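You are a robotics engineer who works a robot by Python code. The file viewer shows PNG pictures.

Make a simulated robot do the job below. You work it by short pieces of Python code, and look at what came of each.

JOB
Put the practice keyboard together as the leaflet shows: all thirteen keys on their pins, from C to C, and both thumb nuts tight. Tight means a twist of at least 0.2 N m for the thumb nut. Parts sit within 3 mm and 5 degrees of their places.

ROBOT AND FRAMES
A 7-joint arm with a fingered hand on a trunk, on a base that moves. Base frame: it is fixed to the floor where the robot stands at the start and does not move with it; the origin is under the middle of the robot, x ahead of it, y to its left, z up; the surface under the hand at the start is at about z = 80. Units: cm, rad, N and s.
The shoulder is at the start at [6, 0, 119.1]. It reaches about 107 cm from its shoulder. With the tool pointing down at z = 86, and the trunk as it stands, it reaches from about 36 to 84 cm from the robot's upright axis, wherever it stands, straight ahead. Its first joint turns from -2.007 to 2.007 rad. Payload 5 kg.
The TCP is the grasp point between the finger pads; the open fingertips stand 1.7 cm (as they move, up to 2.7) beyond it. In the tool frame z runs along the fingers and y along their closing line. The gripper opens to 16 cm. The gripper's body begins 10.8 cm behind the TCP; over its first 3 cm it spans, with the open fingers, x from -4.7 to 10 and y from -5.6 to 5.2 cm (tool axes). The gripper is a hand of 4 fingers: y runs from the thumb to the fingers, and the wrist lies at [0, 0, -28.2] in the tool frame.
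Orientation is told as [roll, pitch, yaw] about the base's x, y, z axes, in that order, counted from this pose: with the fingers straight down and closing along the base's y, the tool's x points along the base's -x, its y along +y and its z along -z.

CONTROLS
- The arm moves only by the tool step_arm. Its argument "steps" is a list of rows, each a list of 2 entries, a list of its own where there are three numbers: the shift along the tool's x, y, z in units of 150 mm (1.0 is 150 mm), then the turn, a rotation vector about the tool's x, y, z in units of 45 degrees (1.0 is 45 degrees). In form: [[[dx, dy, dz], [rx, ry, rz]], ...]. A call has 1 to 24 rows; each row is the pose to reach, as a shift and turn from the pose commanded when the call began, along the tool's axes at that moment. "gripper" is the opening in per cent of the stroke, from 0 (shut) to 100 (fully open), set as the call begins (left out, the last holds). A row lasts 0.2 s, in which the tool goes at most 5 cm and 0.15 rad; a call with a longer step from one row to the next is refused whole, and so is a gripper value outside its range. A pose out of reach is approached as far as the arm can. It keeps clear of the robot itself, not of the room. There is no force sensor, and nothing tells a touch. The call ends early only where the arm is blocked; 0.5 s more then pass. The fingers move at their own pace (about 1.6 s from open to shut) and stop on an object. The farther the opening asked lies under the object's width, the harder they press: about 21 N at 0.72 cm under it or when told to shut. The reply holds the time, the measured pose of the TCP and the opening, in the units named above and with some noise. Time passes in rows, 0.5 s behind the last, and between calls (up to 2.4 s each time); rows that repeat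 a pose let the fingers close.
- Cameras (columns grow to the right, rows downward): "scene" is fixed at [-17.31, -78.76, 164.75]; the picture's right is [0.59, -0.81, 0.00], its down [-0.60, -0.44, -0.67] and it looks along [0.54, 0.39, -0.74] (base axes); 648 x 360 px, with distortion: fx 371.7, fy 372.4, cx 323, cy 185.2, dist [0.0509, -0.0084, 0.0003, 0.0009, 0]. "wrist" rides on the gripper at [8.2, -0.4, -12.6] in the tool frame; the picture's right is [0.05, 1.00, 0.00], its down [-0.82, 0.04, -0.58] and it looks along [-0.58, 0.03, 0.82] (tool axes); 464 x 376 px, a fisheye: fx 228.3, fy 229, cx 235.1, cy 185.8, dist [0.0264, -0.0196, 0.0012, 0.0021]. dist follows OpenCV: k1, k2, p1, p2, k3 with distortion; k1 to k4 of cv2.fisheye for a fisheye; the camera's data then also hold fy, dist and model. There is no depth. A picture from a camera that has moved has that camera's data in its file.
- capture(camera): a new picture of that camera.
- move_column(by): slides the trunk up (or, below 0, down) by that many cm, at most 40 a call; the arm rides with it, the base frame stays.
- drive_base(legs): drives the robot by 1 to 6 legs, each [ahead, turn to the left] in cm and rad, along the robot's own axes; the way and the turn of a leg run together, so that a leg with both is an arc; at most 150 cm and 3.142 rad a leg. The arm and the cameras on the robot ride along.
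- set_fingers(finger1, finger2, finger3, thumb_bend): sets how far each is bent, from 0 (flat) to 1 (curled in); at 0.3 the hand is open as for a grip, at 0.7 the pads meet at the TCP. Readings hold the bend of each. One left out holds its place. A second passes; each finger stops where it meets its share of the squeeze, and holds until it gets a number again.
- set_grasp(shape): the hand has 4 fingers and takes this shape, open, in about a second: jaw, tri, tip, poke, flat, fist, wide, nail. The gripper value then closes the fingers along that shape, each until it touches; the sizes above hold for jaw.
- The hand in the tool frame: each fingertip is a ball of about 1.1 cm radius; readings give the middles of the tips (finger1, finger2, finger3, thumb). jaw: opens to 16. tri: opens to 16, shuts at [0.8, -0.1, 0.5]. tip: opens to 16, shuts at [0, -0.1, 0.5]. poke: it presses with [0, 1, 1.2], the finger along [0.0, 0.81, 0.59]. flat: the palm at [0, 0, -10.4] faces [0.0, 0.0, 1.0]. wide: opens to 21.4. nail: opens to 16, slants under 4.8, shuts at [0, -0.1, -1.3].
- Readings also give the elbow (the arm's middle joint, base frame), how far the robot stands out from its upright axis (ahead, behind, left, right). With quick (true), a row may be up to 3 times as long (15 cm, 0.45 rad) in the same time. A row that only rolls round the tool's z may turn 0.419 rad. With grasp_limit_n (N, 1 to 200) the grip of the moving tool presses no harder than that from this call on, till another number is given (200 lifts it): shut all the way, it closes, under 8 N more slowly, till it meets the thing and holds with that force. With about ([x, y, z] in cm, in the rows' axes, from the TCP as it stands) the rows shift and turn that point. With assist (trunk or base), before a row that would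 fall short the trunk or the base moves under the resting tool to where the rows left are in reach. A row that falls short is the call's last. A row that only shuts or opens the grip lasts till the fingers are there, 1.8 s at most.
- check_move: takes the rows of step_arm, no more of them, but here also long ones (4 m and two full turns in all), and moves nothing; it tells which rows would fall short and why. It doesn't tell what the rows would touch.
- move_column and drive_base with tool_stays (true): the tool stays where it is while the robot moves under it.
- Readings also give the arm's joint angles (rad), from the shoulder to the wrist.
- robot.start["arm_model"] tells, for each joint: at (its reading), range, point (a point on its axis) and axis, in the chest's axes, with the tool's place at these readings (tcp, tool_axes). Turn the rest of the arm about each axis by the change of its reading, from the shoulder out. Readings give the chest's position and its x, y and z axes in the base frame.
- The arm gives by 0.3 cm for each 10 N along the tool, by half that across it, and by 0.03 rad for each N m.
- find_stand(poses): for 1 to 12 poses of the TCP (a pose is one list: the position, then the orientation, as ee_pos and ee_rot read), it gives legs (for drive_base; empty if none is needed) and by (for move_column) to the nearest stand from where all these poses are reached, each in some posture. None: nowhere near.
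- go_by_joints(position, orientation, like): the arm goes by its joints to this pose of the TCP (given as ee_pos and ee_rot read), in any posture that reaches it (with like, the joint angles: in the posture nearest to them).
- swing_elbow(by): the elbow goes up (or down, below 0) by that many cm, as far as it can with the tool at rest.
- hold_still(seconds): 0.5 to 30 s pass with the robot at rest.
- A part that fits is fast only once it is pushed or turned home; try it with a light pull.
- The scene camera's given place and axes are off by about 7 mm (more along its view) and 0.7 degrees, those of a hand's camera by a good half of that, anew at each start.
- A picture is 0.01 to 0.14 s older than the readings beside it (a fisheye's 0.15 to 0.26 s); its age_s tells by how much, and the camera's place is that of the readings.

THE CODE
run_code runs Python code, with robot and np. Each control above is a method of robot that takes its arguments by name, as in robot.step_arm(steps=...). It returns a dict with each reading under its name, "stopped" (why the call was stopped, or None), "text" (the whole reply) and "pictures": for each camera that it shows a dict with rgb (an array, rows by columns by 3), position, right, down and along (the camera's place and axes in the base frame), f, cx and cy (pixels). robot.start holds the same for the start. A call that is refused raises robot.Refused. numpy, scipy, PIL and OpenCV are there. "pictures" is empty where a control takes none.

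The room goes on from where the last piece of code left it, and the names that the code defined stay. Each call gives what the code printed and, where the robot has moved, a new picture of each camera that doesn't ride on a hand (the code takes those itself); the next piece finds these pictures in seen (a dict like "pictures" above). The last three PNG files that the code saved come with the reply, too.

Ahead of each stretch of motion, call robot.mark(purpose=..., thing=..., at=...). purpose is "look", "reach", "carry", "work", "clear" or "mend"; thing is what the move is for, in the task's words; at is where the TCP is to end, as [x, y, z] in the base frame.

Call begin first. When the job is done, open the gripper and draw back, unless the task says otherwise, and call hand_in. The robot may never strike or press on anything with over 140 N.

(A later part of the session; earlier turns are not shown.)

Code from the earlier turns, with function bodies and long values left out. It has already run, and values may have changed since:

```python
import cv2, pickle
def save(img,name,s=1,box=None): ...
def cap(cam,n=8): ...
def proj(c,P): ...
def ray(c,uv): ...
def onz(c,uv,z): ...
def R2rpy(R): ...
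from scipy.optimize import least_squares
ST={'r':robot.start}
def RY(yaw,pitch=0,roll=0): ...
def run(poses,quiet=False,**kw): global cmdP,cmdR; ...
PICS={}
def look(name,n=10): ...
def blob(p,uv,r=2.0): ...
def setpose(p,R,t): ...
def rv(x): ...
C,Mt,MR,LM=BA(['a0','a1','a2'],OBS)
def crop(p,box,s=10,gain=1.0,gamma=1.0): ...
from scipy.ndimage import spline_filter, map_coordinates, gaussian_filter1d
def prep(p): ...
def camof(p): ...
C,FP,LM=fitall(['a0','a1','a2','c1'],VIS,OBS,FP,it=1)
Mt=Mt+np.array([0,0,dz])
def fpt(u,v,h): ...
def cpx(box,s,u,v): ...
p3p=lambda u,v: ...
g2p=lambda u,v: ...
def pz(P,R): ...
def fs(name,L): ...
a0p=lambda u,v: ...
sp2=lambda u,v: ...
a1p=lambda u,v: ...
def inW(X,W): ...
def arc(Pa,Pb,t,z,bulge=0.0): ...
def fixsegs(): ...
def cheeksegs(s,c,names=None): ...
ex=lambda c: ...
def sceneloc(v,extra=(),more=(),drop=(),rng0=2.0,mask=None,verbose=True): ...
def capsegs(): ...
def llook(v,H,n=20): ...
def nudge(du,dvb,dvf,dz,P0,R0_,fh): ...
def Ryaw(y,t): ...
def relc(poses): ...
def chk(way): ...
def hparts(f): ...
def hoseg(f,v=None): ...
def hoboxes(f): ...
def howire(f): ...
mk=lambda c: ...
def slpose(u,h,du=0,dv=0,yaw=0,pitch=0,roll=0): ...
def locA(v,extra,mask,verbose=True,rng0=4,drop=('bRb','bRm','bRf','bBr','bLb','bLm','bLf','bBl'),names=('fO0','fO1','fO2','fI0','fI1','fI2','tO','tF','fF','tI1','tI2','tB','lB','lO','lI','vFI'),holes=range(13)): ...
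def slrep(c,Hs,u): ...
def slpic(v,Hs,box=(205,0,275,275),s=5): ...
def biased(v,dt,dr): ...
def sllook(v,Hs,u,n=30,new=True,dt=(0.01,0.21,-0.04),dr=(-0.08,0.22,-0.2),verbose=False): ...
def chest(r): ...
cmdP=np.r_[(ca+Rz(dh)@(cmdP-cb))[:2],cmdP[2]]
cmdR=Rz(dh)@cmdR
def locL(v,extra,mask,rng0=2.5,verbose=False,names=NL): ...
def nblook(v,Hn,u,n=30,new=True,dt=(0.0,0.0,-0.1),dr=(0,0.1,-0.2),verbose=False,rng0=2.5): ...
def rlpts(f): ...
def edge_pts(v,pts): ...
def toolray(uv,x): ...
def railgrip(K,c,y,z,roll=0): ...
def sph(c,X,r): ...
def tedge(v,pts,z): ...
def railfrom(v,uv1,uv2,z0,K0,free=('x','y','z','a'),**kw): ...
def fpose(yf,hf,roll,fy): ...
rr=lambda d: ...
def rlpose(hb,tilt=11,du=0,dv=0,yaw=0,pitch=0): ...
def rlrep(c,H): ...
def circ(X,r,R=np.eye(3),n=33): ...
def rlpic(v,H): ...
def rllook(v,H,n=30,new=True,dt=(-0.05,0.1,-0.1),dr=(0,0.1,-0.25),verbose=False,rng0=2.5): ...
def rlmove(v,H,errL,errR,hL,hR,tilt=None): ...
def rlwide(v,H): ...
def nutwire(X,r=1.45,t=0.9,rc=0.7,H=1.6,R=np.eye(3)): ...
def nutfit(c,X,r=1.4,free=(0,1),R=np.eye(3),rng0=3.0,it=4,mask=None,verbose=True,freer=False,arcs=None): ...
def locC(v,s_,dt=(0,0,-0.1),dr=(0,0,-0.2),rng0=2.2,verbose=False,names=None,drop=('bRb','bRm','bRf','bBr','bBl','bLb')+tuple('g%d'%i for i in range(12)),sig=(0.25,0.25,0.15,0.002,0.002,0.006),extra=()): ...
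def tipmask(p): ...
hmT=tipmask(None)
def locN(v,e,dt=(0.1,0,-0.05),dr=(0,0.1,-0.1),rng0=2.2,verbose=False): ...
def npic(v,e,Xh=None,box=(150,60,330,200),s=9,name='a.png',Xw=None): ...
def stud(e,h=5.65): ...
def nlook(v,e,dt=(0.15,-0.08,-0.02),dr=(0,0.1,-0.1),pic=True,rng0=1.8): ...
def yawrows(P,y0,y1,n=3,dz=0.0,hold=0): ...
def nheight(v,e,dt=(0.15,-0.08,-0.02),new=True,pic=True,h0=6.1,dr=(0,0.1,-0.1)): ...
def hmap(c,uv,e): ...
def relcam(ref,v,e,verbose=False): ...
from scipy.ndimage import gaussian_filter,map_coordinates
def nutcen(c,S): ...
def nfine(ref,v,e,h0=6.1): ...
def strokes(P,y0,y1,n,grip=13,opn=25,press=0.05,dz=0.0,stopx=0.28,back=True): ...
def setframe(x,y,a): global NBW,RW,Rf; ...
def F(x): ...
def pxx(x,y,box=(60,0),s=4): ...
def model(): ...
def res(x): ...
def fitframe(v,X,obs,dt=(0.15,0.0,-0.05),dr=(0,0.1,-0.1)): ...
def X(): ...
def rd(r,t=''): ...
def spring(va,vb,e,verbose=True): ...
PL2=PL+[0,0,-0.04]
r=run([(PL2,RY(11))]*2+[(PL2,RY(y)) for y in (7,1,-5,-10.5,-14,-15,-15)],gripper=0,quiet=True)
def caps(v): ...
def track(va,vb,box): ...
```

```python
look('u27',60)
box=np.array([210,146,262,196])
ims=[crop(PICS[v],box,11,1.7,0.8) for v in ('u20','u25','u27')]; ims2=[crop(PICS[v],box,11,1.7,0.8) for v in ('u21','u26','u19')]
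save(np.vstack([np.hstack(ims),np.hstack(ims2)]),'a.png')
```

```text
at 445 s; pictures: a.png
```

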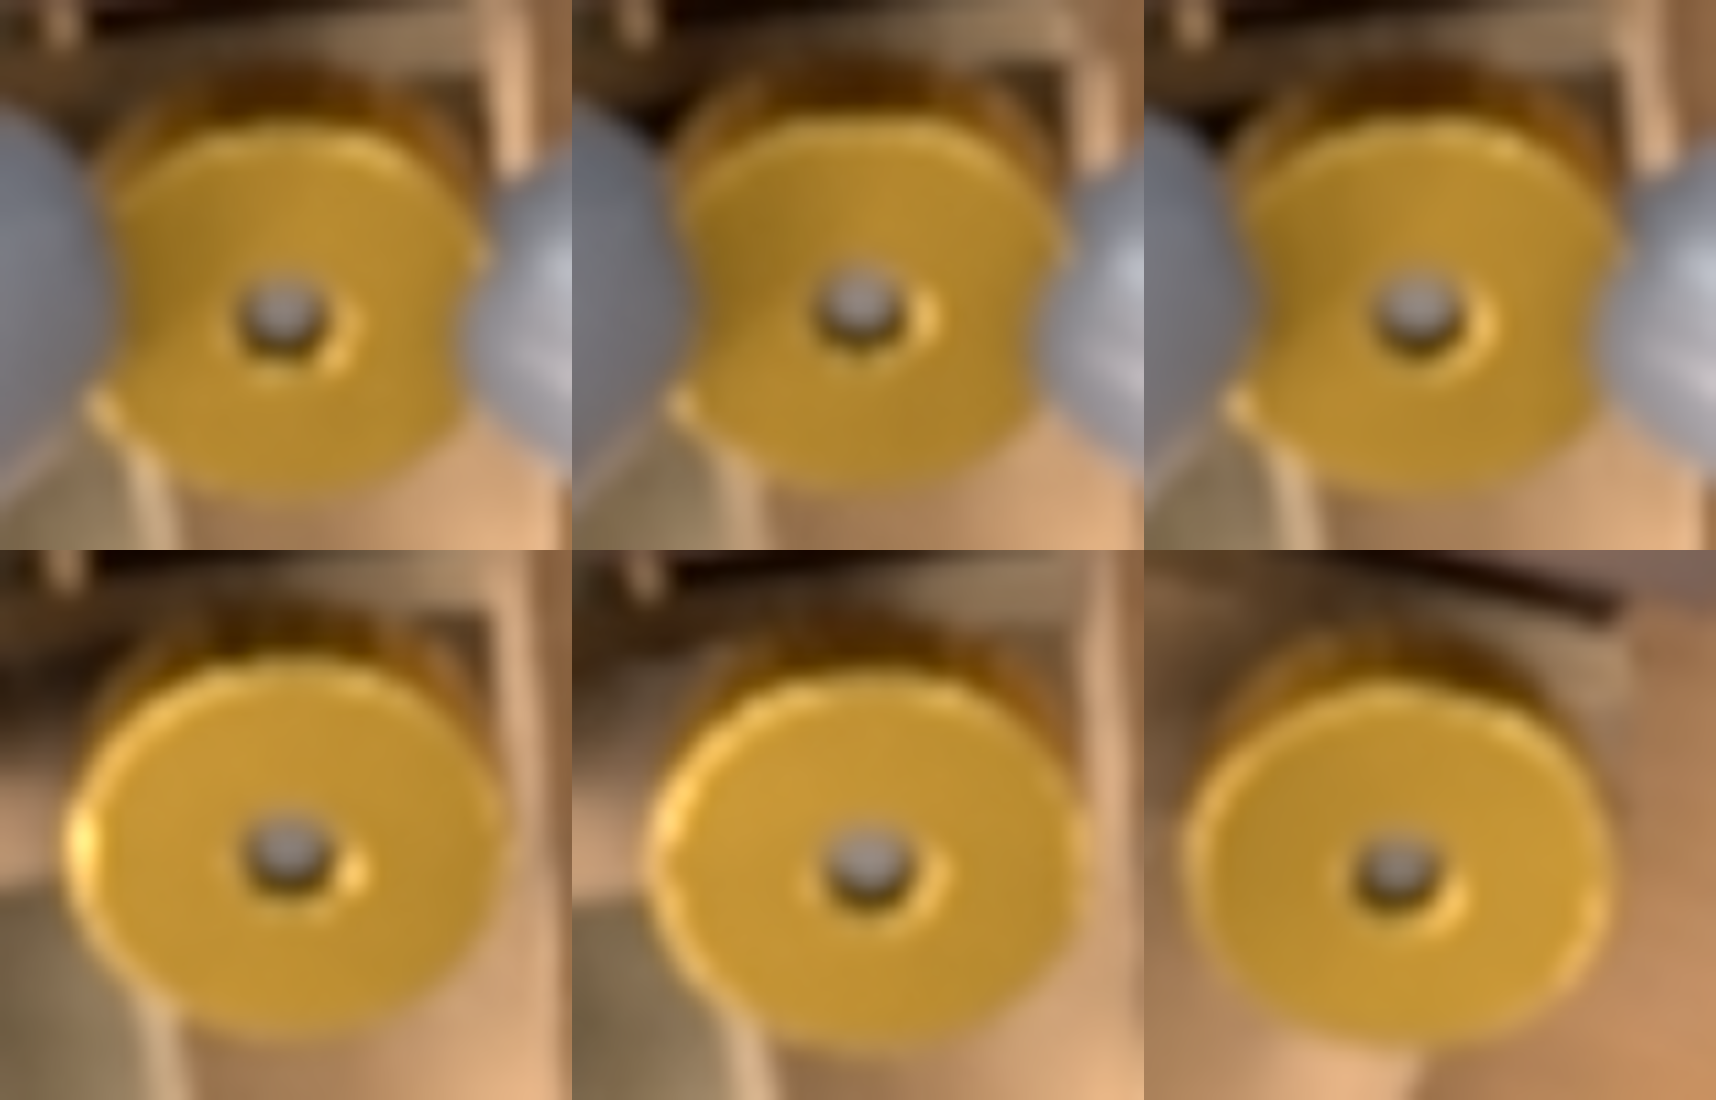

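```python
def rimprof(v,h=5.87,e=1,radii=np.arange(0.1,1.75,0.03)):
    p=PICS[v]; prep(p); c=camof(p); S=stud(e,h); b=blob(p,blob(p,np.array([236.,174.]) if v not in ('u18',) else proj(c,S),6.0),5.5)
    X=c['position']+ray(c,b)*((c['tP'][2]-0.5-c['position'][2])/ray(c,b)[2])
    t=np.radians(np.arange(0,360,2.)); P=X+np.stack([np.outer(radii,np.cos(t)),np.outer(radii,np.sin(t)),np.zeros((len(radii),len(t)))],-1)
    uv=proj(c,P); return np.stack([map_coordinates(p['_sf'][k],[uv[...,1],uv[...,0]],order=3,prefilter=False) for k in range(3)],-1)
ims=[]
for v in ('u14','u15','u16','u19','u20','u21','u25','u26','u27'):
    a=rimprof(v); ims.append(cv2.resize(np.clip(255*(np.clip(a*1.5,0,255)/255)**0.9,0,255).astype(np.uint8),None,fx=8,fy=2.6,interpolation=cv2.INTER_CUBIC))
save(np.vstack(ims),'a.png')
```

```text
at 445 s; pictures: a.png
```

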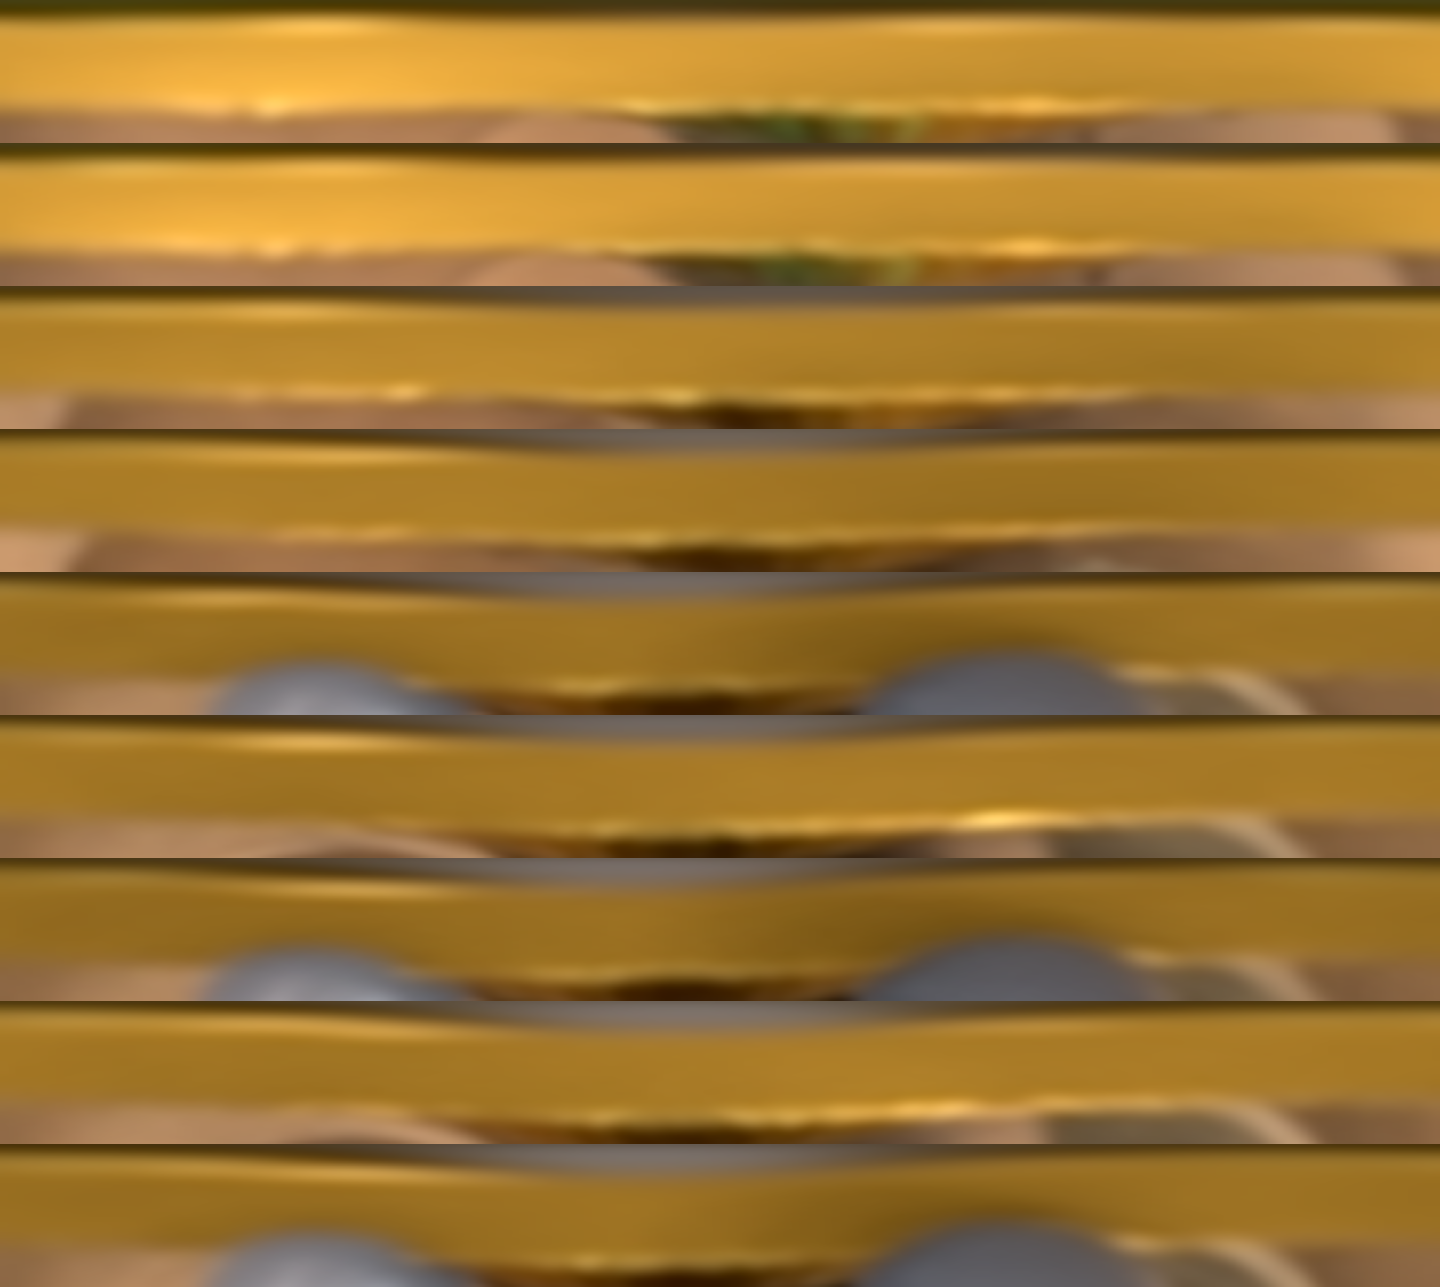

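```python
def bore(v,uv0=(236.,174.),show=False):
    p=PICS[v]; prep(p); c=camof(p); b=blob(p,blob(p,np.array(uv0),6.0),5.5)
    X=c['position']+ray(c,b)*((c['tP'][2]-0.5-c['position'][2])/ray(c,b)[2]); d=(X-c['position']); tn=np.hypot(*d[:2])/-d[2]; e1=np.r_[d[:2]/np.hypot(*d[:2]),0]; e2=np.array([-e1[1],e1[0],0])
    g=np.arange(-0.7,0.701,0.02); U,V=np.meshgrid(g,g,indexing='ij'); uv=proj(c,X+U[...,None]*e1+V[...,None]*e2)
    I=np.stack([map_coordinates(p['_sf'][k],[uv[...,1],uv[...,0]],order=3,prefilter=False) for k in range(3)],-1); I=(np.clip(I,0,255)/255)**2.2
    r=np.hypot(U,V); y=I[(r>0.55)&(r<0.68)].mean(0); gr=np.array([1.0,0.85,0.8])
    A=np.c_[y,gr]; co=np.linalg.lstsq(A,I.reshape(-1,3).T,rcond=None)[0]; Y=co[0].reshape(U.shape); Gy=co[1].reshape(U.shape)/y[0]
    m=r<0.5; wy=np.clip(1-Y,0,1)*m; wg=np.clip(Gy-0.1,0,None)*m
    cy=np.array([(wy*U).sum(),(wy*V).sum()])/wy.sum(); cg=np.array([(wg*U).sum(),(wg*V).sum()])/wg.sum()
    print(v,'bore',np.round(cy,3),'area r %.3f'%np.sqrt(wy.sum()*4e-4/np.pi),'tip',np.round(cg,3),'sum %.4f'%(wg.sum()*4e-4),'depth~ %.3f'%((cy[0]-cg[0])/tn))
    return cv2.resize((255*np.clip(I*2,0,1)**(1/2.2)).astype(np.uint8),None,fx=3,fy=3,interpolation=cv2.INTER_CUBIC)
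save(np.hstack([bore(v) for v in ('u15','u16','u19','u20','u21','u25','u26','u27')]),'a.png')
```

```text
code289:9: RuntimeWarning: invalid value encountered in divide
  cy=np.array([(wy*U).sum(),(wy*V).sum()])/wy.sum(); cg=np.array([(wg*U).sum(),(wg*V).sum()])/wg.sum()
u15 bore [-0.015 -0.025] area r 0.311 tip [nan nan] sum 0.0000 depth~ nan
u16 bore [-0.064  0.003] area r 0.292 tip [-0.063  0.089] sum 0.0011 depth~ -0.001
u19 bore [-0.086  0.001] area r 0.280 tip [-0.168  0.08 ] sum 0.0076 depth~ 0.126
u20 bore [-0.105  0.003] area r 0.280 tip [-0.209  0.041] sum 0.0215 depth~ 0.160
u21 bore [-0.105 -0.003] area r 0.289 tip [-0.195  0.054] sum 0.0159 depth~ 0.141
u25 bore [-0.111  0.006] area r 0.281 tip [-0.221  0.077] sum 0.0310 depth~ 0.172
u26 bore [-0.12  -0.008] area r 0.282 tip [-0.249 -0.008] sum 0.0227 depth~ 0.199
u27 bore [-0.127 -0.004] area r 0.280 tip [-0.247  0.045] sum 0.0317 depth~ 0.185
at 445 s; pictures: a.png
```

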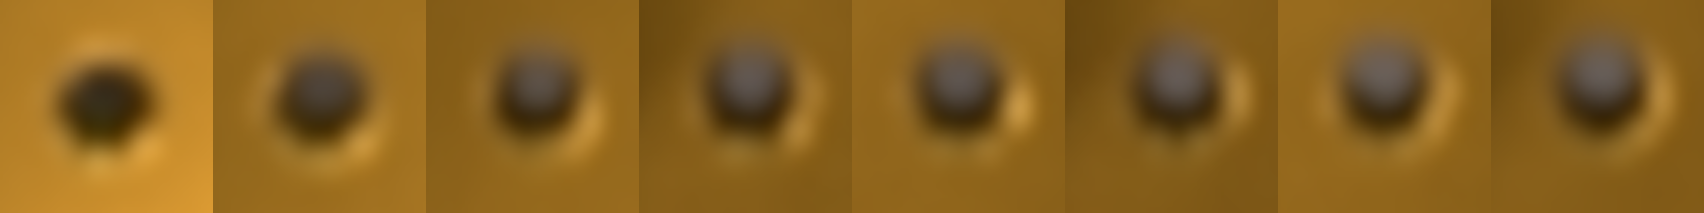

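```python
r=run([(cmdP.copy(),cmdR.copy())],gripper=25,quiet=True); rd(r,'open')
look('u28',30); C['u28']=C['u20']; spring('u27','u28',1); spring('u26','u28',1); bore('u28');
```

```text
open 446.3 err [-0.16  0.33  0.23] [0.46 0.   0.27] open 4.11 [0.09 2.93 0.56] [ 0.02 -3.28  0.43] None
all 190 [ 0.081 -0.067  0.026] [-0.06 -0.04 -0.31] med res 0.15 -> 0.18 Nm
keyb 153 [ 0.078 -0.066  0.033] [-0.06 -0.1  -0.31] med res 0.16 -> 0.18 Nm
all 213 [0.114 0.056 0.067] [ 0.48 -0.16  0.11] med res 0.19 -> -0.07 Nm
keyb 171 [0.077 0.078 0.258] [ 1.04 -0.28  0.19] med res 0.24 -> -0.11 Nm
u28 bore [-0.097  0.016] area r 0.290 tip [-0.217  0.047] sum 0.0164 depth~ 0.187
at 446 s; pictures: scene
```

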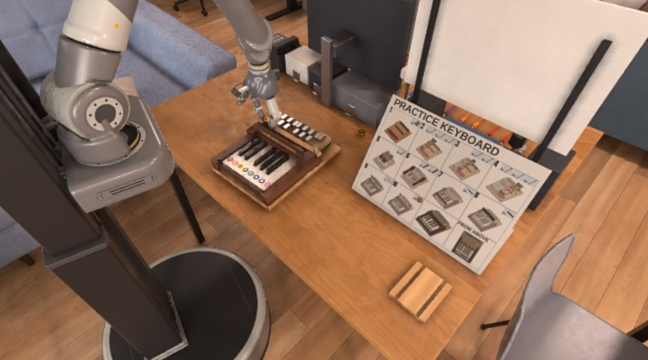

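```python
def tighten(P,ycur,y0,y1,e,na,nb,cref):
    r=run(yawrows(P,ycur,y0,3),quiet=True); rd(r,'back')
    d=y0-y1; ys=[y0-d*t for t in (0.15,0.4,0.65,0.85,0.96,1.0)]
    r=run([(P,RY(y0))]*2+[(P,RY(y)) for y in ys]+[(P,RY(y1-0.15))],gripper=0,quiet=True); rd(r,'turned')
    look(na,20); C[na]=cref
    r=run([(cmdP.copy(),cmdR.copy())],gripper=25,quiet=True); rd(r,'open')
    look(nb,20); C[nb]=cref; o,_,_=spring(na,nb,e); return -o['all'][5]/0.03
PL3=PL2+[0,-0.05,0]
tighten(PL3,-15,11,-15,1,'u29','u30',C['u20']); spring('u28','u30',1); bore('u30');
```

```text
back 447.4 err [-0.22  0.12  0.23] [0.06 0.   0.06] open 3.92 [0.09 2.93 0.56] [ 0.   -3.26  0.53] None
turned 451.1 err [-0.18  0.26  0.3 ] [0.29 0.06 0.14] open 2.28 [0.   2.09 0.65] [-0.07 -2.15  0.33] None
open 453.0 err [-0.12  0.33  0.38] [0.17 0.06 0.14] open 4.02 [0.01 3.01 0.63] [-0.09 -3.22  0.37] None
all 200 [0.043 0.045 0.103] [-0.12 -0.02 -0.02] med res 0.16 -> 0.01 Nm
keyb 163 [0.046 0.041 0.086] [-0.16  0.01 -0.03] med res 0.17 -> 0.02 Nm
all 206 [-0.04   0.01   0.057] [-0.17  0.13 -0.26] med res 0.16 -> 0.15 Nm
keyb 165 [-0.036  0.005  0.023] [-0.29  0.09 -0.27] med res 0.19 -> 0.16 Nm
u30 bore [-0.101  0.014] area r 0.289 tip [-0.228  0.04 ] sum 0.0231 depth~ 0.198
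at 453 s; pictures: scene
```

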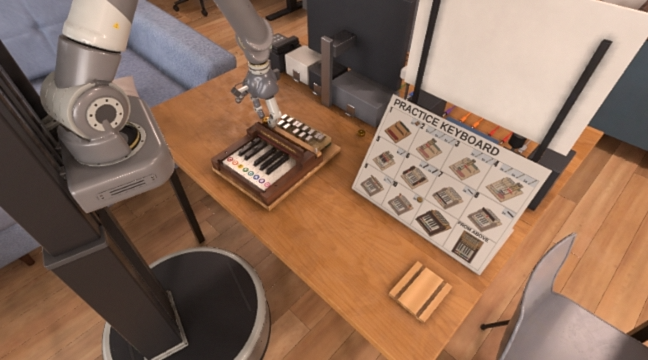

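```python
PW=np.array([PL3[0],PL3[1],87.98])
r=run([(PW,RY(-12))]+[(PW,RY(y)) for y in (2,17,27,29,29)],quiet=True); rd(r,'back')
c=nlook('u31',1,pic=False)
print(nheight('u31',1,new=False,h0=5.87)); nfine('u31','u31',1,5.87)
for v in ('u14','u15','u16'): print(v,np.degrees(R2rpy(PICS[v]['cR'])[2]),PICS[v]['cP'])
```

```text
back 454.3 err [-0.02  0.36  0.22] [0.06 0.11 0.22] open 4.02 [0.01 3.01 0.63] [-0.09 -3.22  0.37] None
u31 true-cmd [0.233 0.243 0.085] [-0.06  0.21 -0.03] true-read [ 0.101  0.015 -0.124] [-0.05 -0.01 -0.15] sd [0.011 0.01  0.021] [0.09 0.09 0.08]
nut(in hand)-stud [ 0.085  0.016 -1.261] tips [[0.01, 3.01, 0.63], [-0.09, -3.22, 0.37]]
u31 true-cmd [0.233 0.243 0.085] [-0.06  0.21 -0.03] true-read [ 0.101  0.015 -0.124] [-0.05 -0.01 -0.15] sd [0.011 0.01  0.021] [0.09 0.09 0.08]
u31 nut top h 5.927 lateral -0.007 tcp-nut [0.06 0.18 0.61] [235.66 171.88]
5.926580087186835
u31 bore h 5.927 rim h 5.762 lat -0.027
u14 34.0 [48.62222607 -5.68299503 87.99482499]
u15 34.0 [48.62222607 -5.68299503 87.99482499]
u16 18.0 [48.62222607 -5.68299503 87.59482499]
at 454 s; pictures: scene, b.png
```

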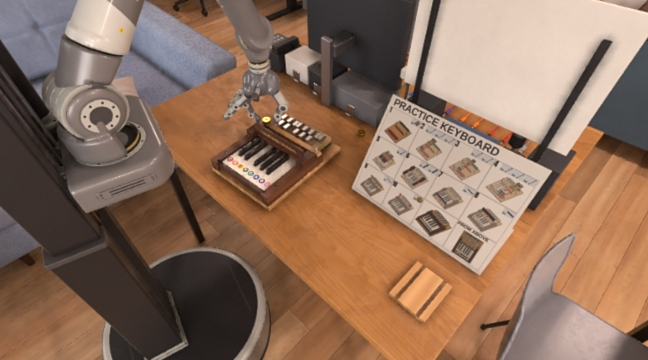

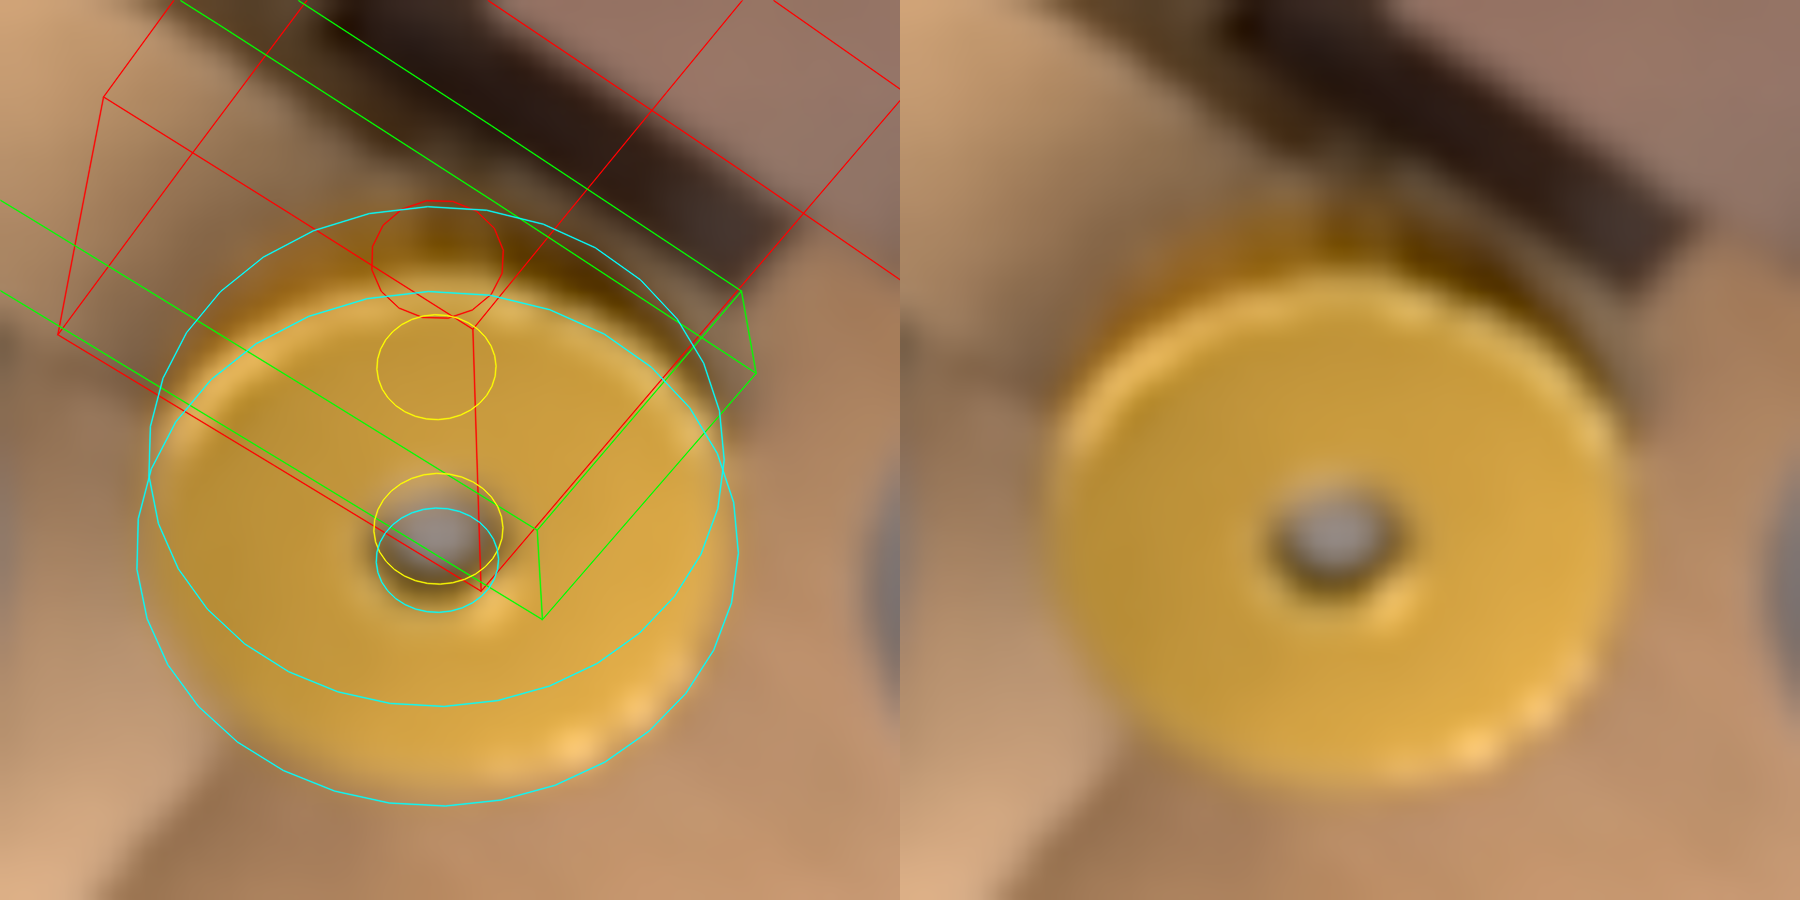

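```python
def wide(P,y0,y1,n,grip=10,opn=25,press=0.06,stop=0.6,hold=True):
    for i in range(n):
        rows=[(cmdP.copy(),cmdR.copy())]+[(P+[0,0,-press*a],RY(y0+(y1-y0)*t)) for a,t in ((0.8,0.3),(1,0.68),(1,1.0))]
        r=run(rows,gripper=grip,quiet=True); e=rd(r,'s%d'%i)
        if r['stopped'] or e[2]>stop or np.linalg.norm((np.array(r['ee_pos'])-cmdP-E0)[:2])>0.4: print('resistance'); return True
        r=run([(cmdP.copy(),cmdR.copy())]+[(P,RY(y1+(y0-y1)*t)) for t in (0.3,0.68,1.0)]+[(P,RY(y0))]*(hold and i==n-1),gripper=opn,quiet=True); e=rd(r,'  b')
        if r['stopped'] or abs(e[2])>0.7 or np.linalg.norm((np.array(r['ee_pos'])-cmdP-E0)[:2])>0.4: print('caught'); return True
    return False
def hnow(ref,v,e,h0=5.8):
    look(v,30); o,_,_=spring(ref,v,e,False); x=o['keyb']; c0=C[ref]; R=rv(x[3:])@c0['tR']; t=c0['tP']+x[:3]; c=setpose(PICS[v],R@MR,t+R@Mt); c['tP']=t; c['tR']=R; C[v]=c; prep(PICS[v]); print(np.round(x[:3],2),np.round(np.degrees(x[3:]),2))
    out=nfine(ref,v,e,h0); bore(v,(235.7,172)); return out
E0=np.array([-0.17,0.27,0.25]); PW=PW+[-0.05,0,0]
bore('u31',(235.7,172))
if not wide(PW,29,-29,3): hnow('u31','u32',1)
```

```text
u31 bore [-0.086 -0.013] area r 0.302 tip [-0.182 -0.013] sum 0.0149 depth~ 0.155
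s0 456.4 err [-0.09  0.26  0.48] [ 0.34 -0.06 -0.28] open 2.49 [0.04 2.02 0.53] [-0.12 -2.18  0.19] None
  b 458.5 err [-0.14  0.24  0.46] [ 0.11 -0.06  0.28] open 4.06 [-0.02  3.02  0.68] [ 0.01 -3.2   0.42] None
s1 460.4 err [-0.14  0.26  0.51] [ 0.17 -0.17  0.01] open 2.4 [0.03 2.05 0.46] [ 0.04 -2.25  0.26] None
  b 462.5 err [-0.29  0.21  0.29] [ 0.   -0.11  0.51] open 4.01 [-0.02  3.01  0.61] [-0.01 -3.21  0.32] None
s2 464.6 err [-0.17  0.31  0.45] [ 0.34  0.17 -0.28] open 2.39 [-0.05  1.94  0.54] [-0.02 -2.17  0.31] None
  b 466.8 err [-0.15  0.3   0.35] [0.17 0.11 0.34] open 4.0 [0.03 3.02 0.56] [ 0.   -3.2   0.31] None
[-0.02 -0.07  0.06] [0.08 0.01 1.14]
[ 0.006  0.014 -0.025] [-0.11  0.08  0.02] 7541
u32 bore h 5.923 rim h 5.798 lat 0.024
u32 bore [-0.089 -0.012] area r 0.304 tip [-0.177 -0.012] sum 0.0302 depth~ 0.142
at 467 s; pictures: scene
```

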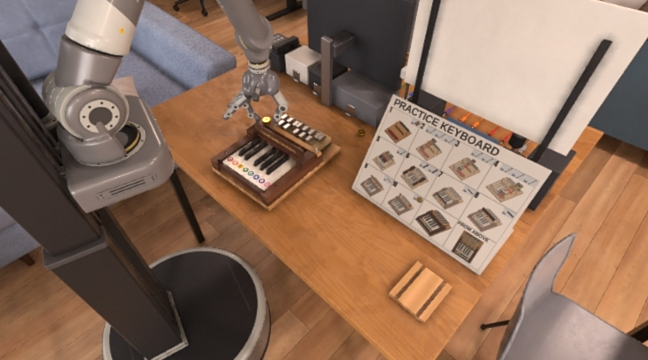

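```python
def dheight(va,vb,e,h=5.8):
    """height change of the nut's disc from view va to vb, by dense alignment on its top plane"""
    ca,cb=C[va],C[vb]; S=stud(e,h); g=np.arange(-1.6,1.61,0.04); U,V=np.meshgrid(g,g); r=np.hypot(U,V); out=[]
    def ch(p):
        I=np.log(p['rgb']+8); return spline_filter(I[...,1]-I[...,2],3)
    A,B=ch(PICS[va]),ch(PICS[vb]); d=(S-ca['position'])[:2]; d/=np.linalg.norm(d); lat=np.array([-d[1],d[0],0])
    for m in ((r>1.1)&(r<1.6)&(U*d[0]+V*d[1]>0.2),(r>1.1)&(r<1.6),(r<0.55)):
        X=S+np.c_[U[m],V[m],0*U[m]]; sm=lambda I,uv:map_coordinates(I,uv[:,::-1].T,order=3,prefilter=False); a=sm(A,proj(ca,X))
        s=least_squares(lambda x:x[2]*sm(B,proj(cb,X+[0,0,x[0]]+lat*x[1]))+x[3]-a,[0,0,1,0],diff_step=None,x_scale=[.05,.05,1,1]); out.append(np.round(s.x[:2],3).tolist())
    print(va,vb,'dh,lat: far rim',out[0],'whole rim',out[1],'bore',out[2]); return out
dheight('u31','u32',1)
box=np.array([205,140,267,198])
save(np.hstack([crop(PICS[v],box,14,1.5,0.8) for v in ('u31','u32')]),'a.png')
```

```text
u31 u32 dh,lat: far rim [-0.033, -0.015] whole rim [-0.017, -0.019] bore [-0.011, -0.011]
at 467 s; pictures: a.png
```

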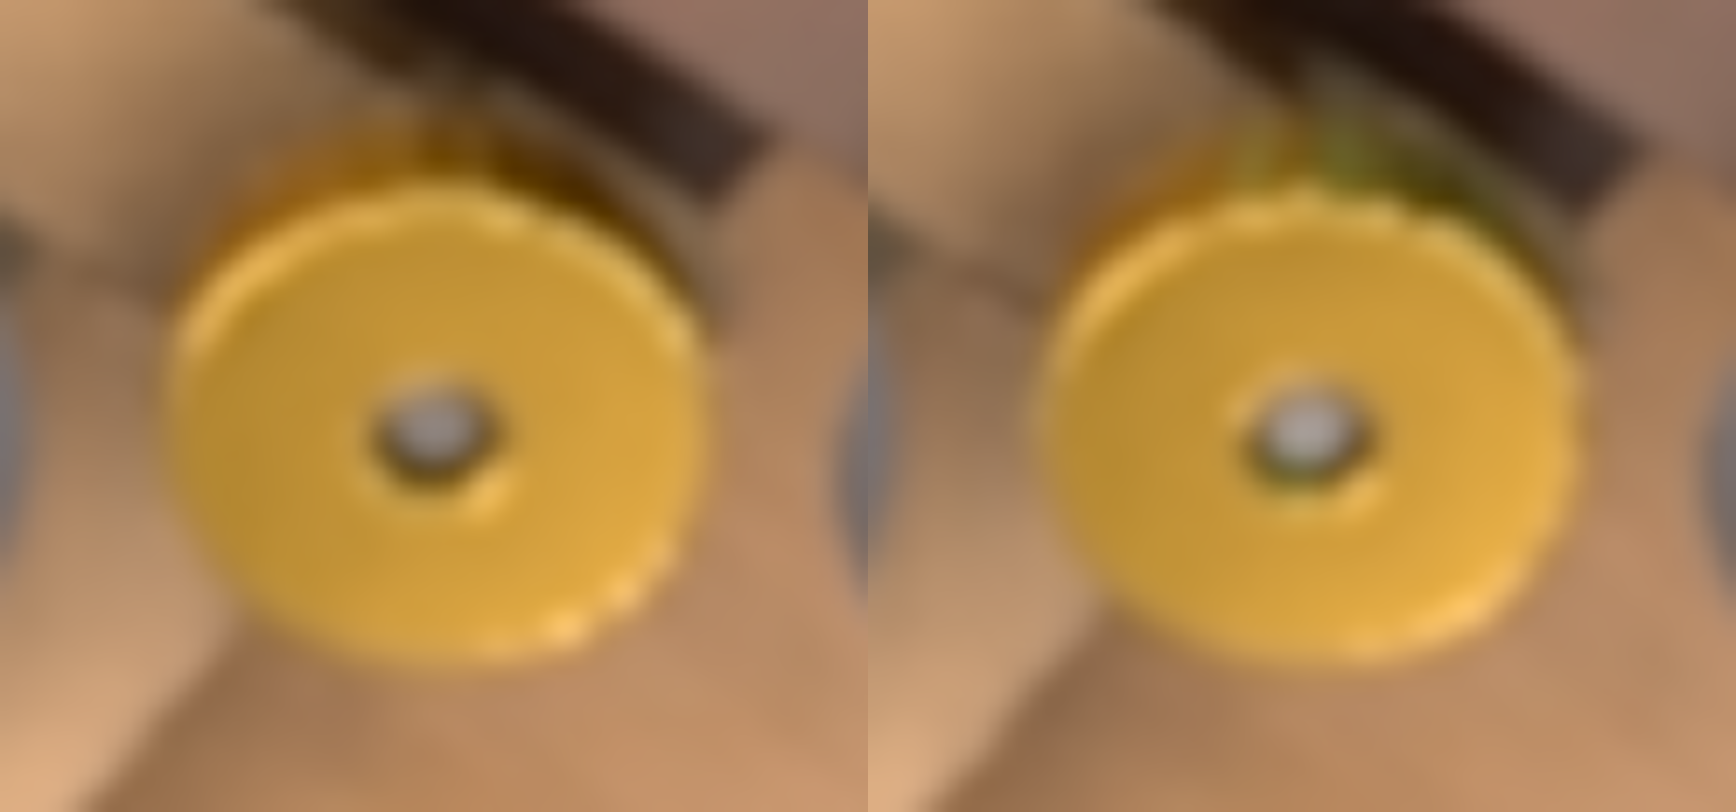

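```python
if not wide(PW+[0,0,-0.04],29,-29,3):
    hnow('u31','u33',1); dheight('u31','u33',1); dheight('u32','u33',1)
    save(np.hstack([crop(PICS[v],box,10,1.5,0.8) for v in ('u31','u32','u33')]),'a.png')
```

```text
s0 468.7 err [-0.15  0.31  0.51] [0.4  0.   0.01] open 2.35 [-0.02  2.01  0.49] [ 0.04 -2.23  0.27] None
  b 470.8 err [-0.12  0.27  0.27] [0.23 0.   0.39] open 4.13 [0.01 2.98 0.58] [-0.03 -3.2   0.36] None
s1 472.5 err [-0.03  0.37  0.93] [ 0.   -0.29  0.07] open 1.99 [-0.01  1.39  0.3 ] [ 0.07 -1.57  0.03] None
  b 474.4 err [-0.22  0.34  0.34] [ 0.23 -0.06  0.51] open 3.98 [-0.01  3.06  0.56] [ 0.02 -3.32  0.44] None
s2 476.5 err [-0.05  0.22  0.76] [ 0.57 -0.23  0.01] open 2.39 [0.03 1.71 0.36] [ 0.11 -2.11  0.38] None
  b 478.7 err [-0.22  0.29  0.38] [ 0.17 -0.17  0.34] open 4.13 [-0.02  3.09  0.63] [ 0.01 -3.29  0.39] None
[-0.14 -0.09 -0.02] [ 0.03 -0.24  1.03]
[ 0.019  0.005 -0.   ] [-0.04  0.14 -0.  ] 7541
u33 bore h 5.922 rim h 5.777 lat 0.020
u33 bore [-0.092 -0.01 ] area r 0.308 tip [-0.166 -0.001] sum 0.0396 depth~ 0.116
u31 u33 dh,lat: far rim [-0.067, 0.003] whole rim [-0.058, 0.006] bore [-0.021, 0.009]
u32 u33 dh,lat: far rim [-0.035, 0.019] whole rim [-0.047, 0.025] bore [-0.01, 0.02]
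at 479 s; pictures: scene, a.png
```

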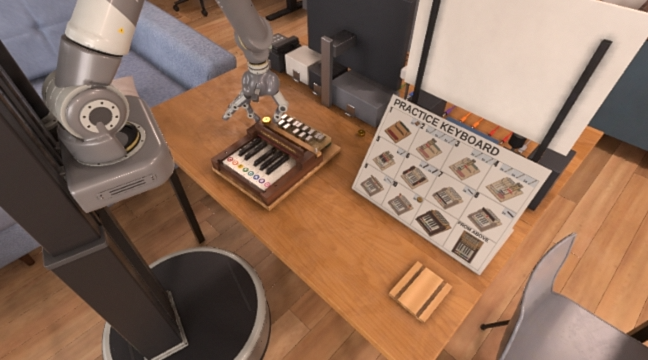

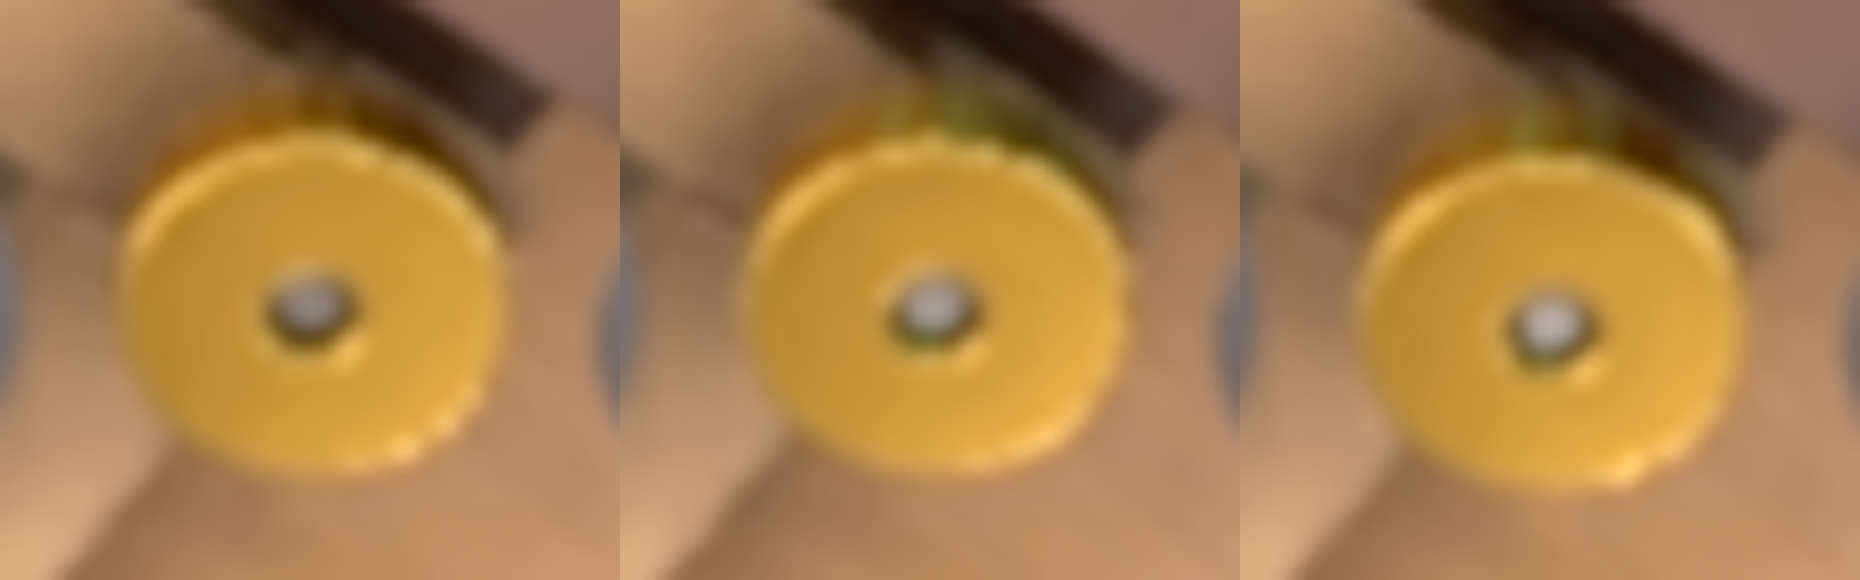

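```python
PT=np.array([PW[0]+0.03,PW[1],87.62]); dn=np.array([0,0,-0.15])
r=run([(PW+[0,0,-0.06],RY(22.5)),(PW+[0,0,-0.12],RY(15)),(PT+[0,0,0.08],RY(11.5)),(PT,RY(11))],quiet=True); rd(r,'down')
def firm(P,y0,ys,dn,e,na,nb,cref):
    r=run([(P,RY(y0))]+[(P+dn,RY(y)) for y in ys],gripper=0,quiet=True); rd(r,'turned')
    look(na,20); C[na]=cref
    r=run([(cmdP.copy(),cmdR.copy())],gripper=25,quiet=True); rd(r,'open')
    look(nb,20); C[nb]=cref; o,_,_=spring(na,nb,e); return -o['all'][5]/0.03
firm(PT,11,[9,4,-2,-7,-10.5,-12.2,-13,-13.6,-14.2],dn,1,'u34','u35',C['u20'])
save(np.hstack([crop(PICS[v],np.array((150,100,330,230)),5,1.5,0.75) for v in ('u34','u35')]),'a.png')
```

```text
down 479.8 err [-0.16  0.24  0.31] [ 0.11 -0.17  0.17] open 4.13 [-0.02  3.09  0.63] [ 0.01 -3.29  0.39] None
turned 483.2 err [-0.07  0.22  0.41] [ 0.29 -0.23  0.62] open 2.5 [0.04 2.07 0.48] [ 0.02 -2.27  0.37] None
open 484.7 err [-0.06  0.27  0.46] [ 0.11 -0.23 -0.01] open 4.41 [0.03 3.04 0.63] [ 0.   -3.61  0.43] None
all 221 [-0.014  0.045  0.094] [ 0.01 -0.15 -0.93] med res 0.24 -> 0.54 Nm
keyb 181 [-0.02   0.048  0.138] [ 0.13 -0.23 -0.94] med res 0.26 -> 0.54 Nm
at 485 s; pictures: scene, a.png
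```

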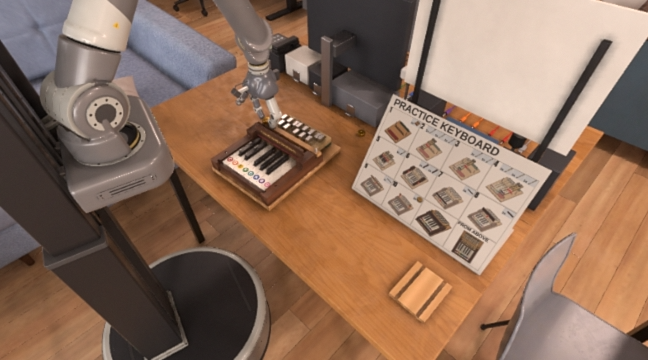

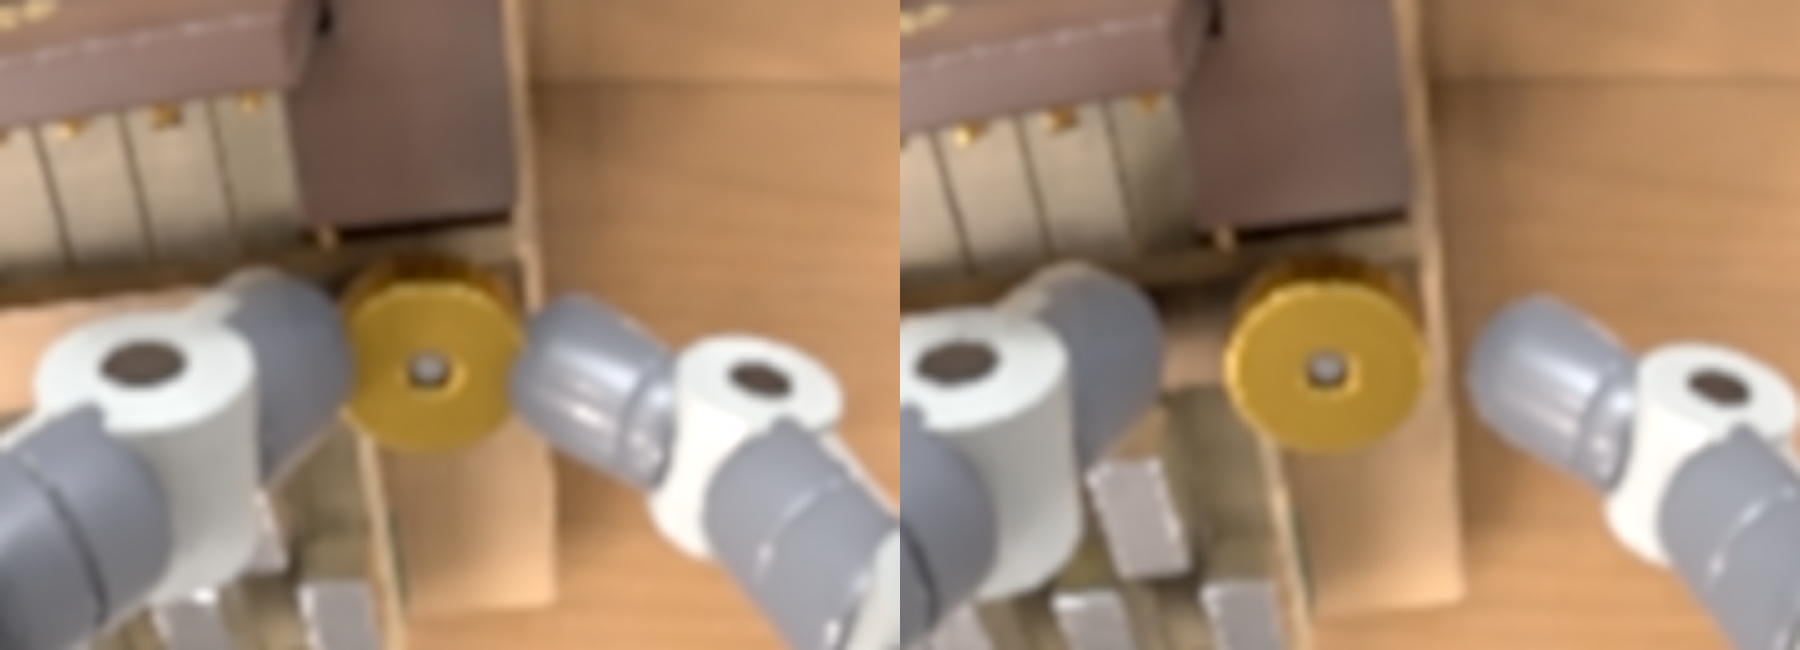

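```python
print([k for k in C if k[0] in 'Ss'][-12:])
PICS['S24']=cap('scene',20)
save(crop(PICS['S24'],np.array([270,20,470,220]),7,1.3,0.8),'a.png')
```

```text
['s1', 'Ss1', 's2', 's2h', 's3', 's3h', 's4h', 's4', 's5h', 's5', 's6h', 's6']
at 485 s; pictures: a.png
```

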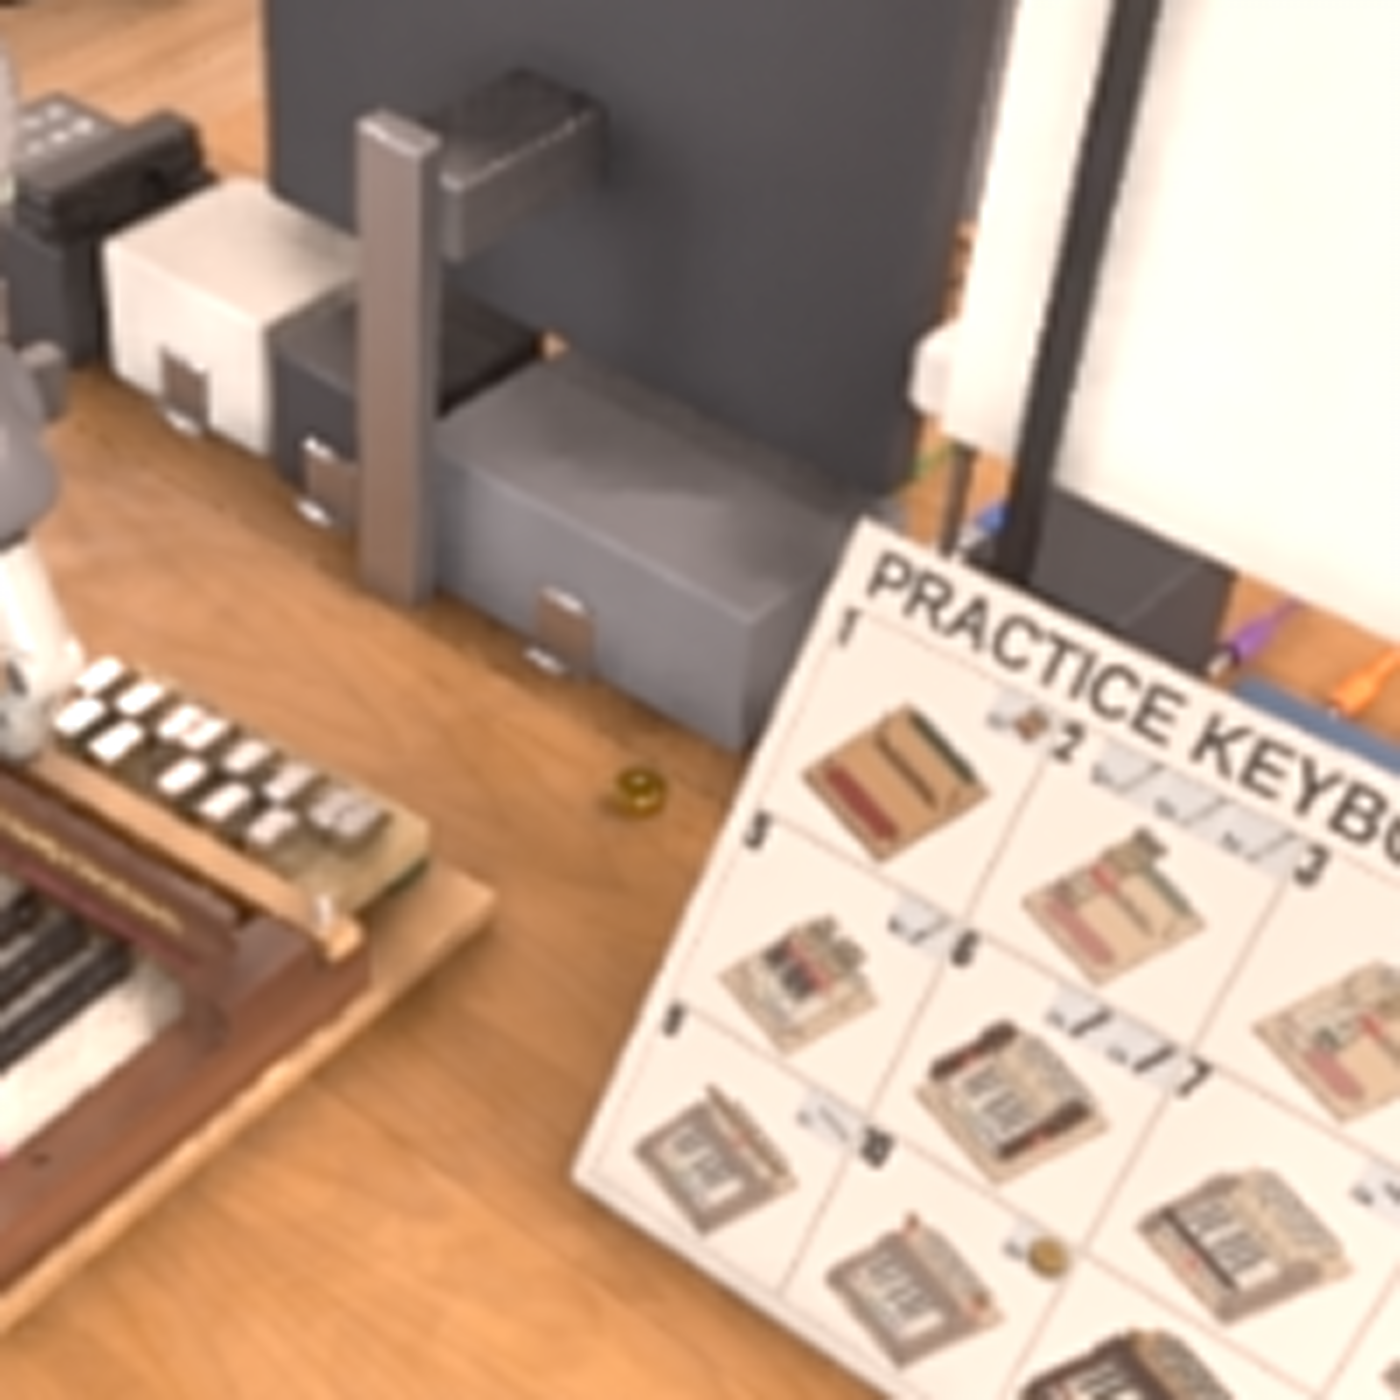

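```python
cs=C['Ss1']; bx=np.array([270,20])
B=onz(cs,cpx(bx,7,735,750),79.74); print('box corner',B)
d=ray(cs,cpx(bx,7,752,618)); t=np.linalg.norm((B-cs['position'])[:2])/np.linalg.norm(d[:2]); print('top',cs['position']+d*t)
print('box left',onz(cs,cpx(bx,7,440,590),79.74),'nut',onz(cs,cpx(bx,7,641,785),81.39),'board corner',onz(cs,cpx(bx,7,495,893),81.53),fpt(FP['uB'],-FP['hw'],0),'leaf',onz(cs,cpx(bx,7,572,1178),79.74))
print('stud',onz(cs,cpx(bx,7,322,900),87.18),stud(-1))
# wrist views that see the area behind the leaflet
L=[]
for v,c in C.items():
    if c.get('model')=='fisheye':
        X=np.array([64,-44,80.]); q=(X-c['position']); ang=np.degrees(np.arccos(q@c['along']/np.linalg.norm(q))); uv=proj(c,X)
        if ang<55 and 10<uv[0]<454 and 5<uv[1]<300 and not hmT[int(uv[1]),int(uv[0])]: L.append((round(np.linalg.norm(q),1),v,np.round(uv)))
print(sorted(L,key=lambda a:a[0])[:14])
```

```text
box corner [ 78.06674843 -32.47115323  79.74      ]
top [ 78.06513171 -32.46784911  87.89044653]
box left [ 80.41792583 -12.48873831  79.74      ] nut [ 71.23726996 -30.97884475  81.39      ] board corner [ 60.4317847  -29.61369099  81.53      ] [ 60.99419989 -29.48508066  81.52614969] leaf [ 48.88406155 -41.57412247  79.74      ]
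stud [ 50.39457515 -27.01386138  87.18      ] [ 50.74925363 -26.98403082  87.17614969]
[(np.float64(16.6), 'k2', array([332.,  96.])), (np.float64(20.3), 'k1', array([321.,  85.])), (np.float64(39.7), 'g2', array([ 58., 259.])), (np.float64(39.7), 'g2b', array([ 58., 259.])), (np.float64(40.8), 'g1b', array([ 65., 243.])), (np.float64(40.9), 'g1', array([ 65., 243.])), (np.float64(47.9), 'j1', array([ 35., 242.])), (np.float64(49.3), 'u20', array([ 44., 241.])), (np.float64(49.3), 'u21', array([ 44., 241.])), (np.float64(49.3), 'u22', array([ 44., 241.])), (np.float64(49.3), 'u23', array([ 44., 241.])), (np.float64(49.3), 'u24', array([ 44., 241.])), (np.float64(49.3), 'u25', array([ 44., 241.])), (np.float64(49.3), 'u26', array([ 44., 241.]))]
at 485 s; pictures: none, as the robot has not moved
```

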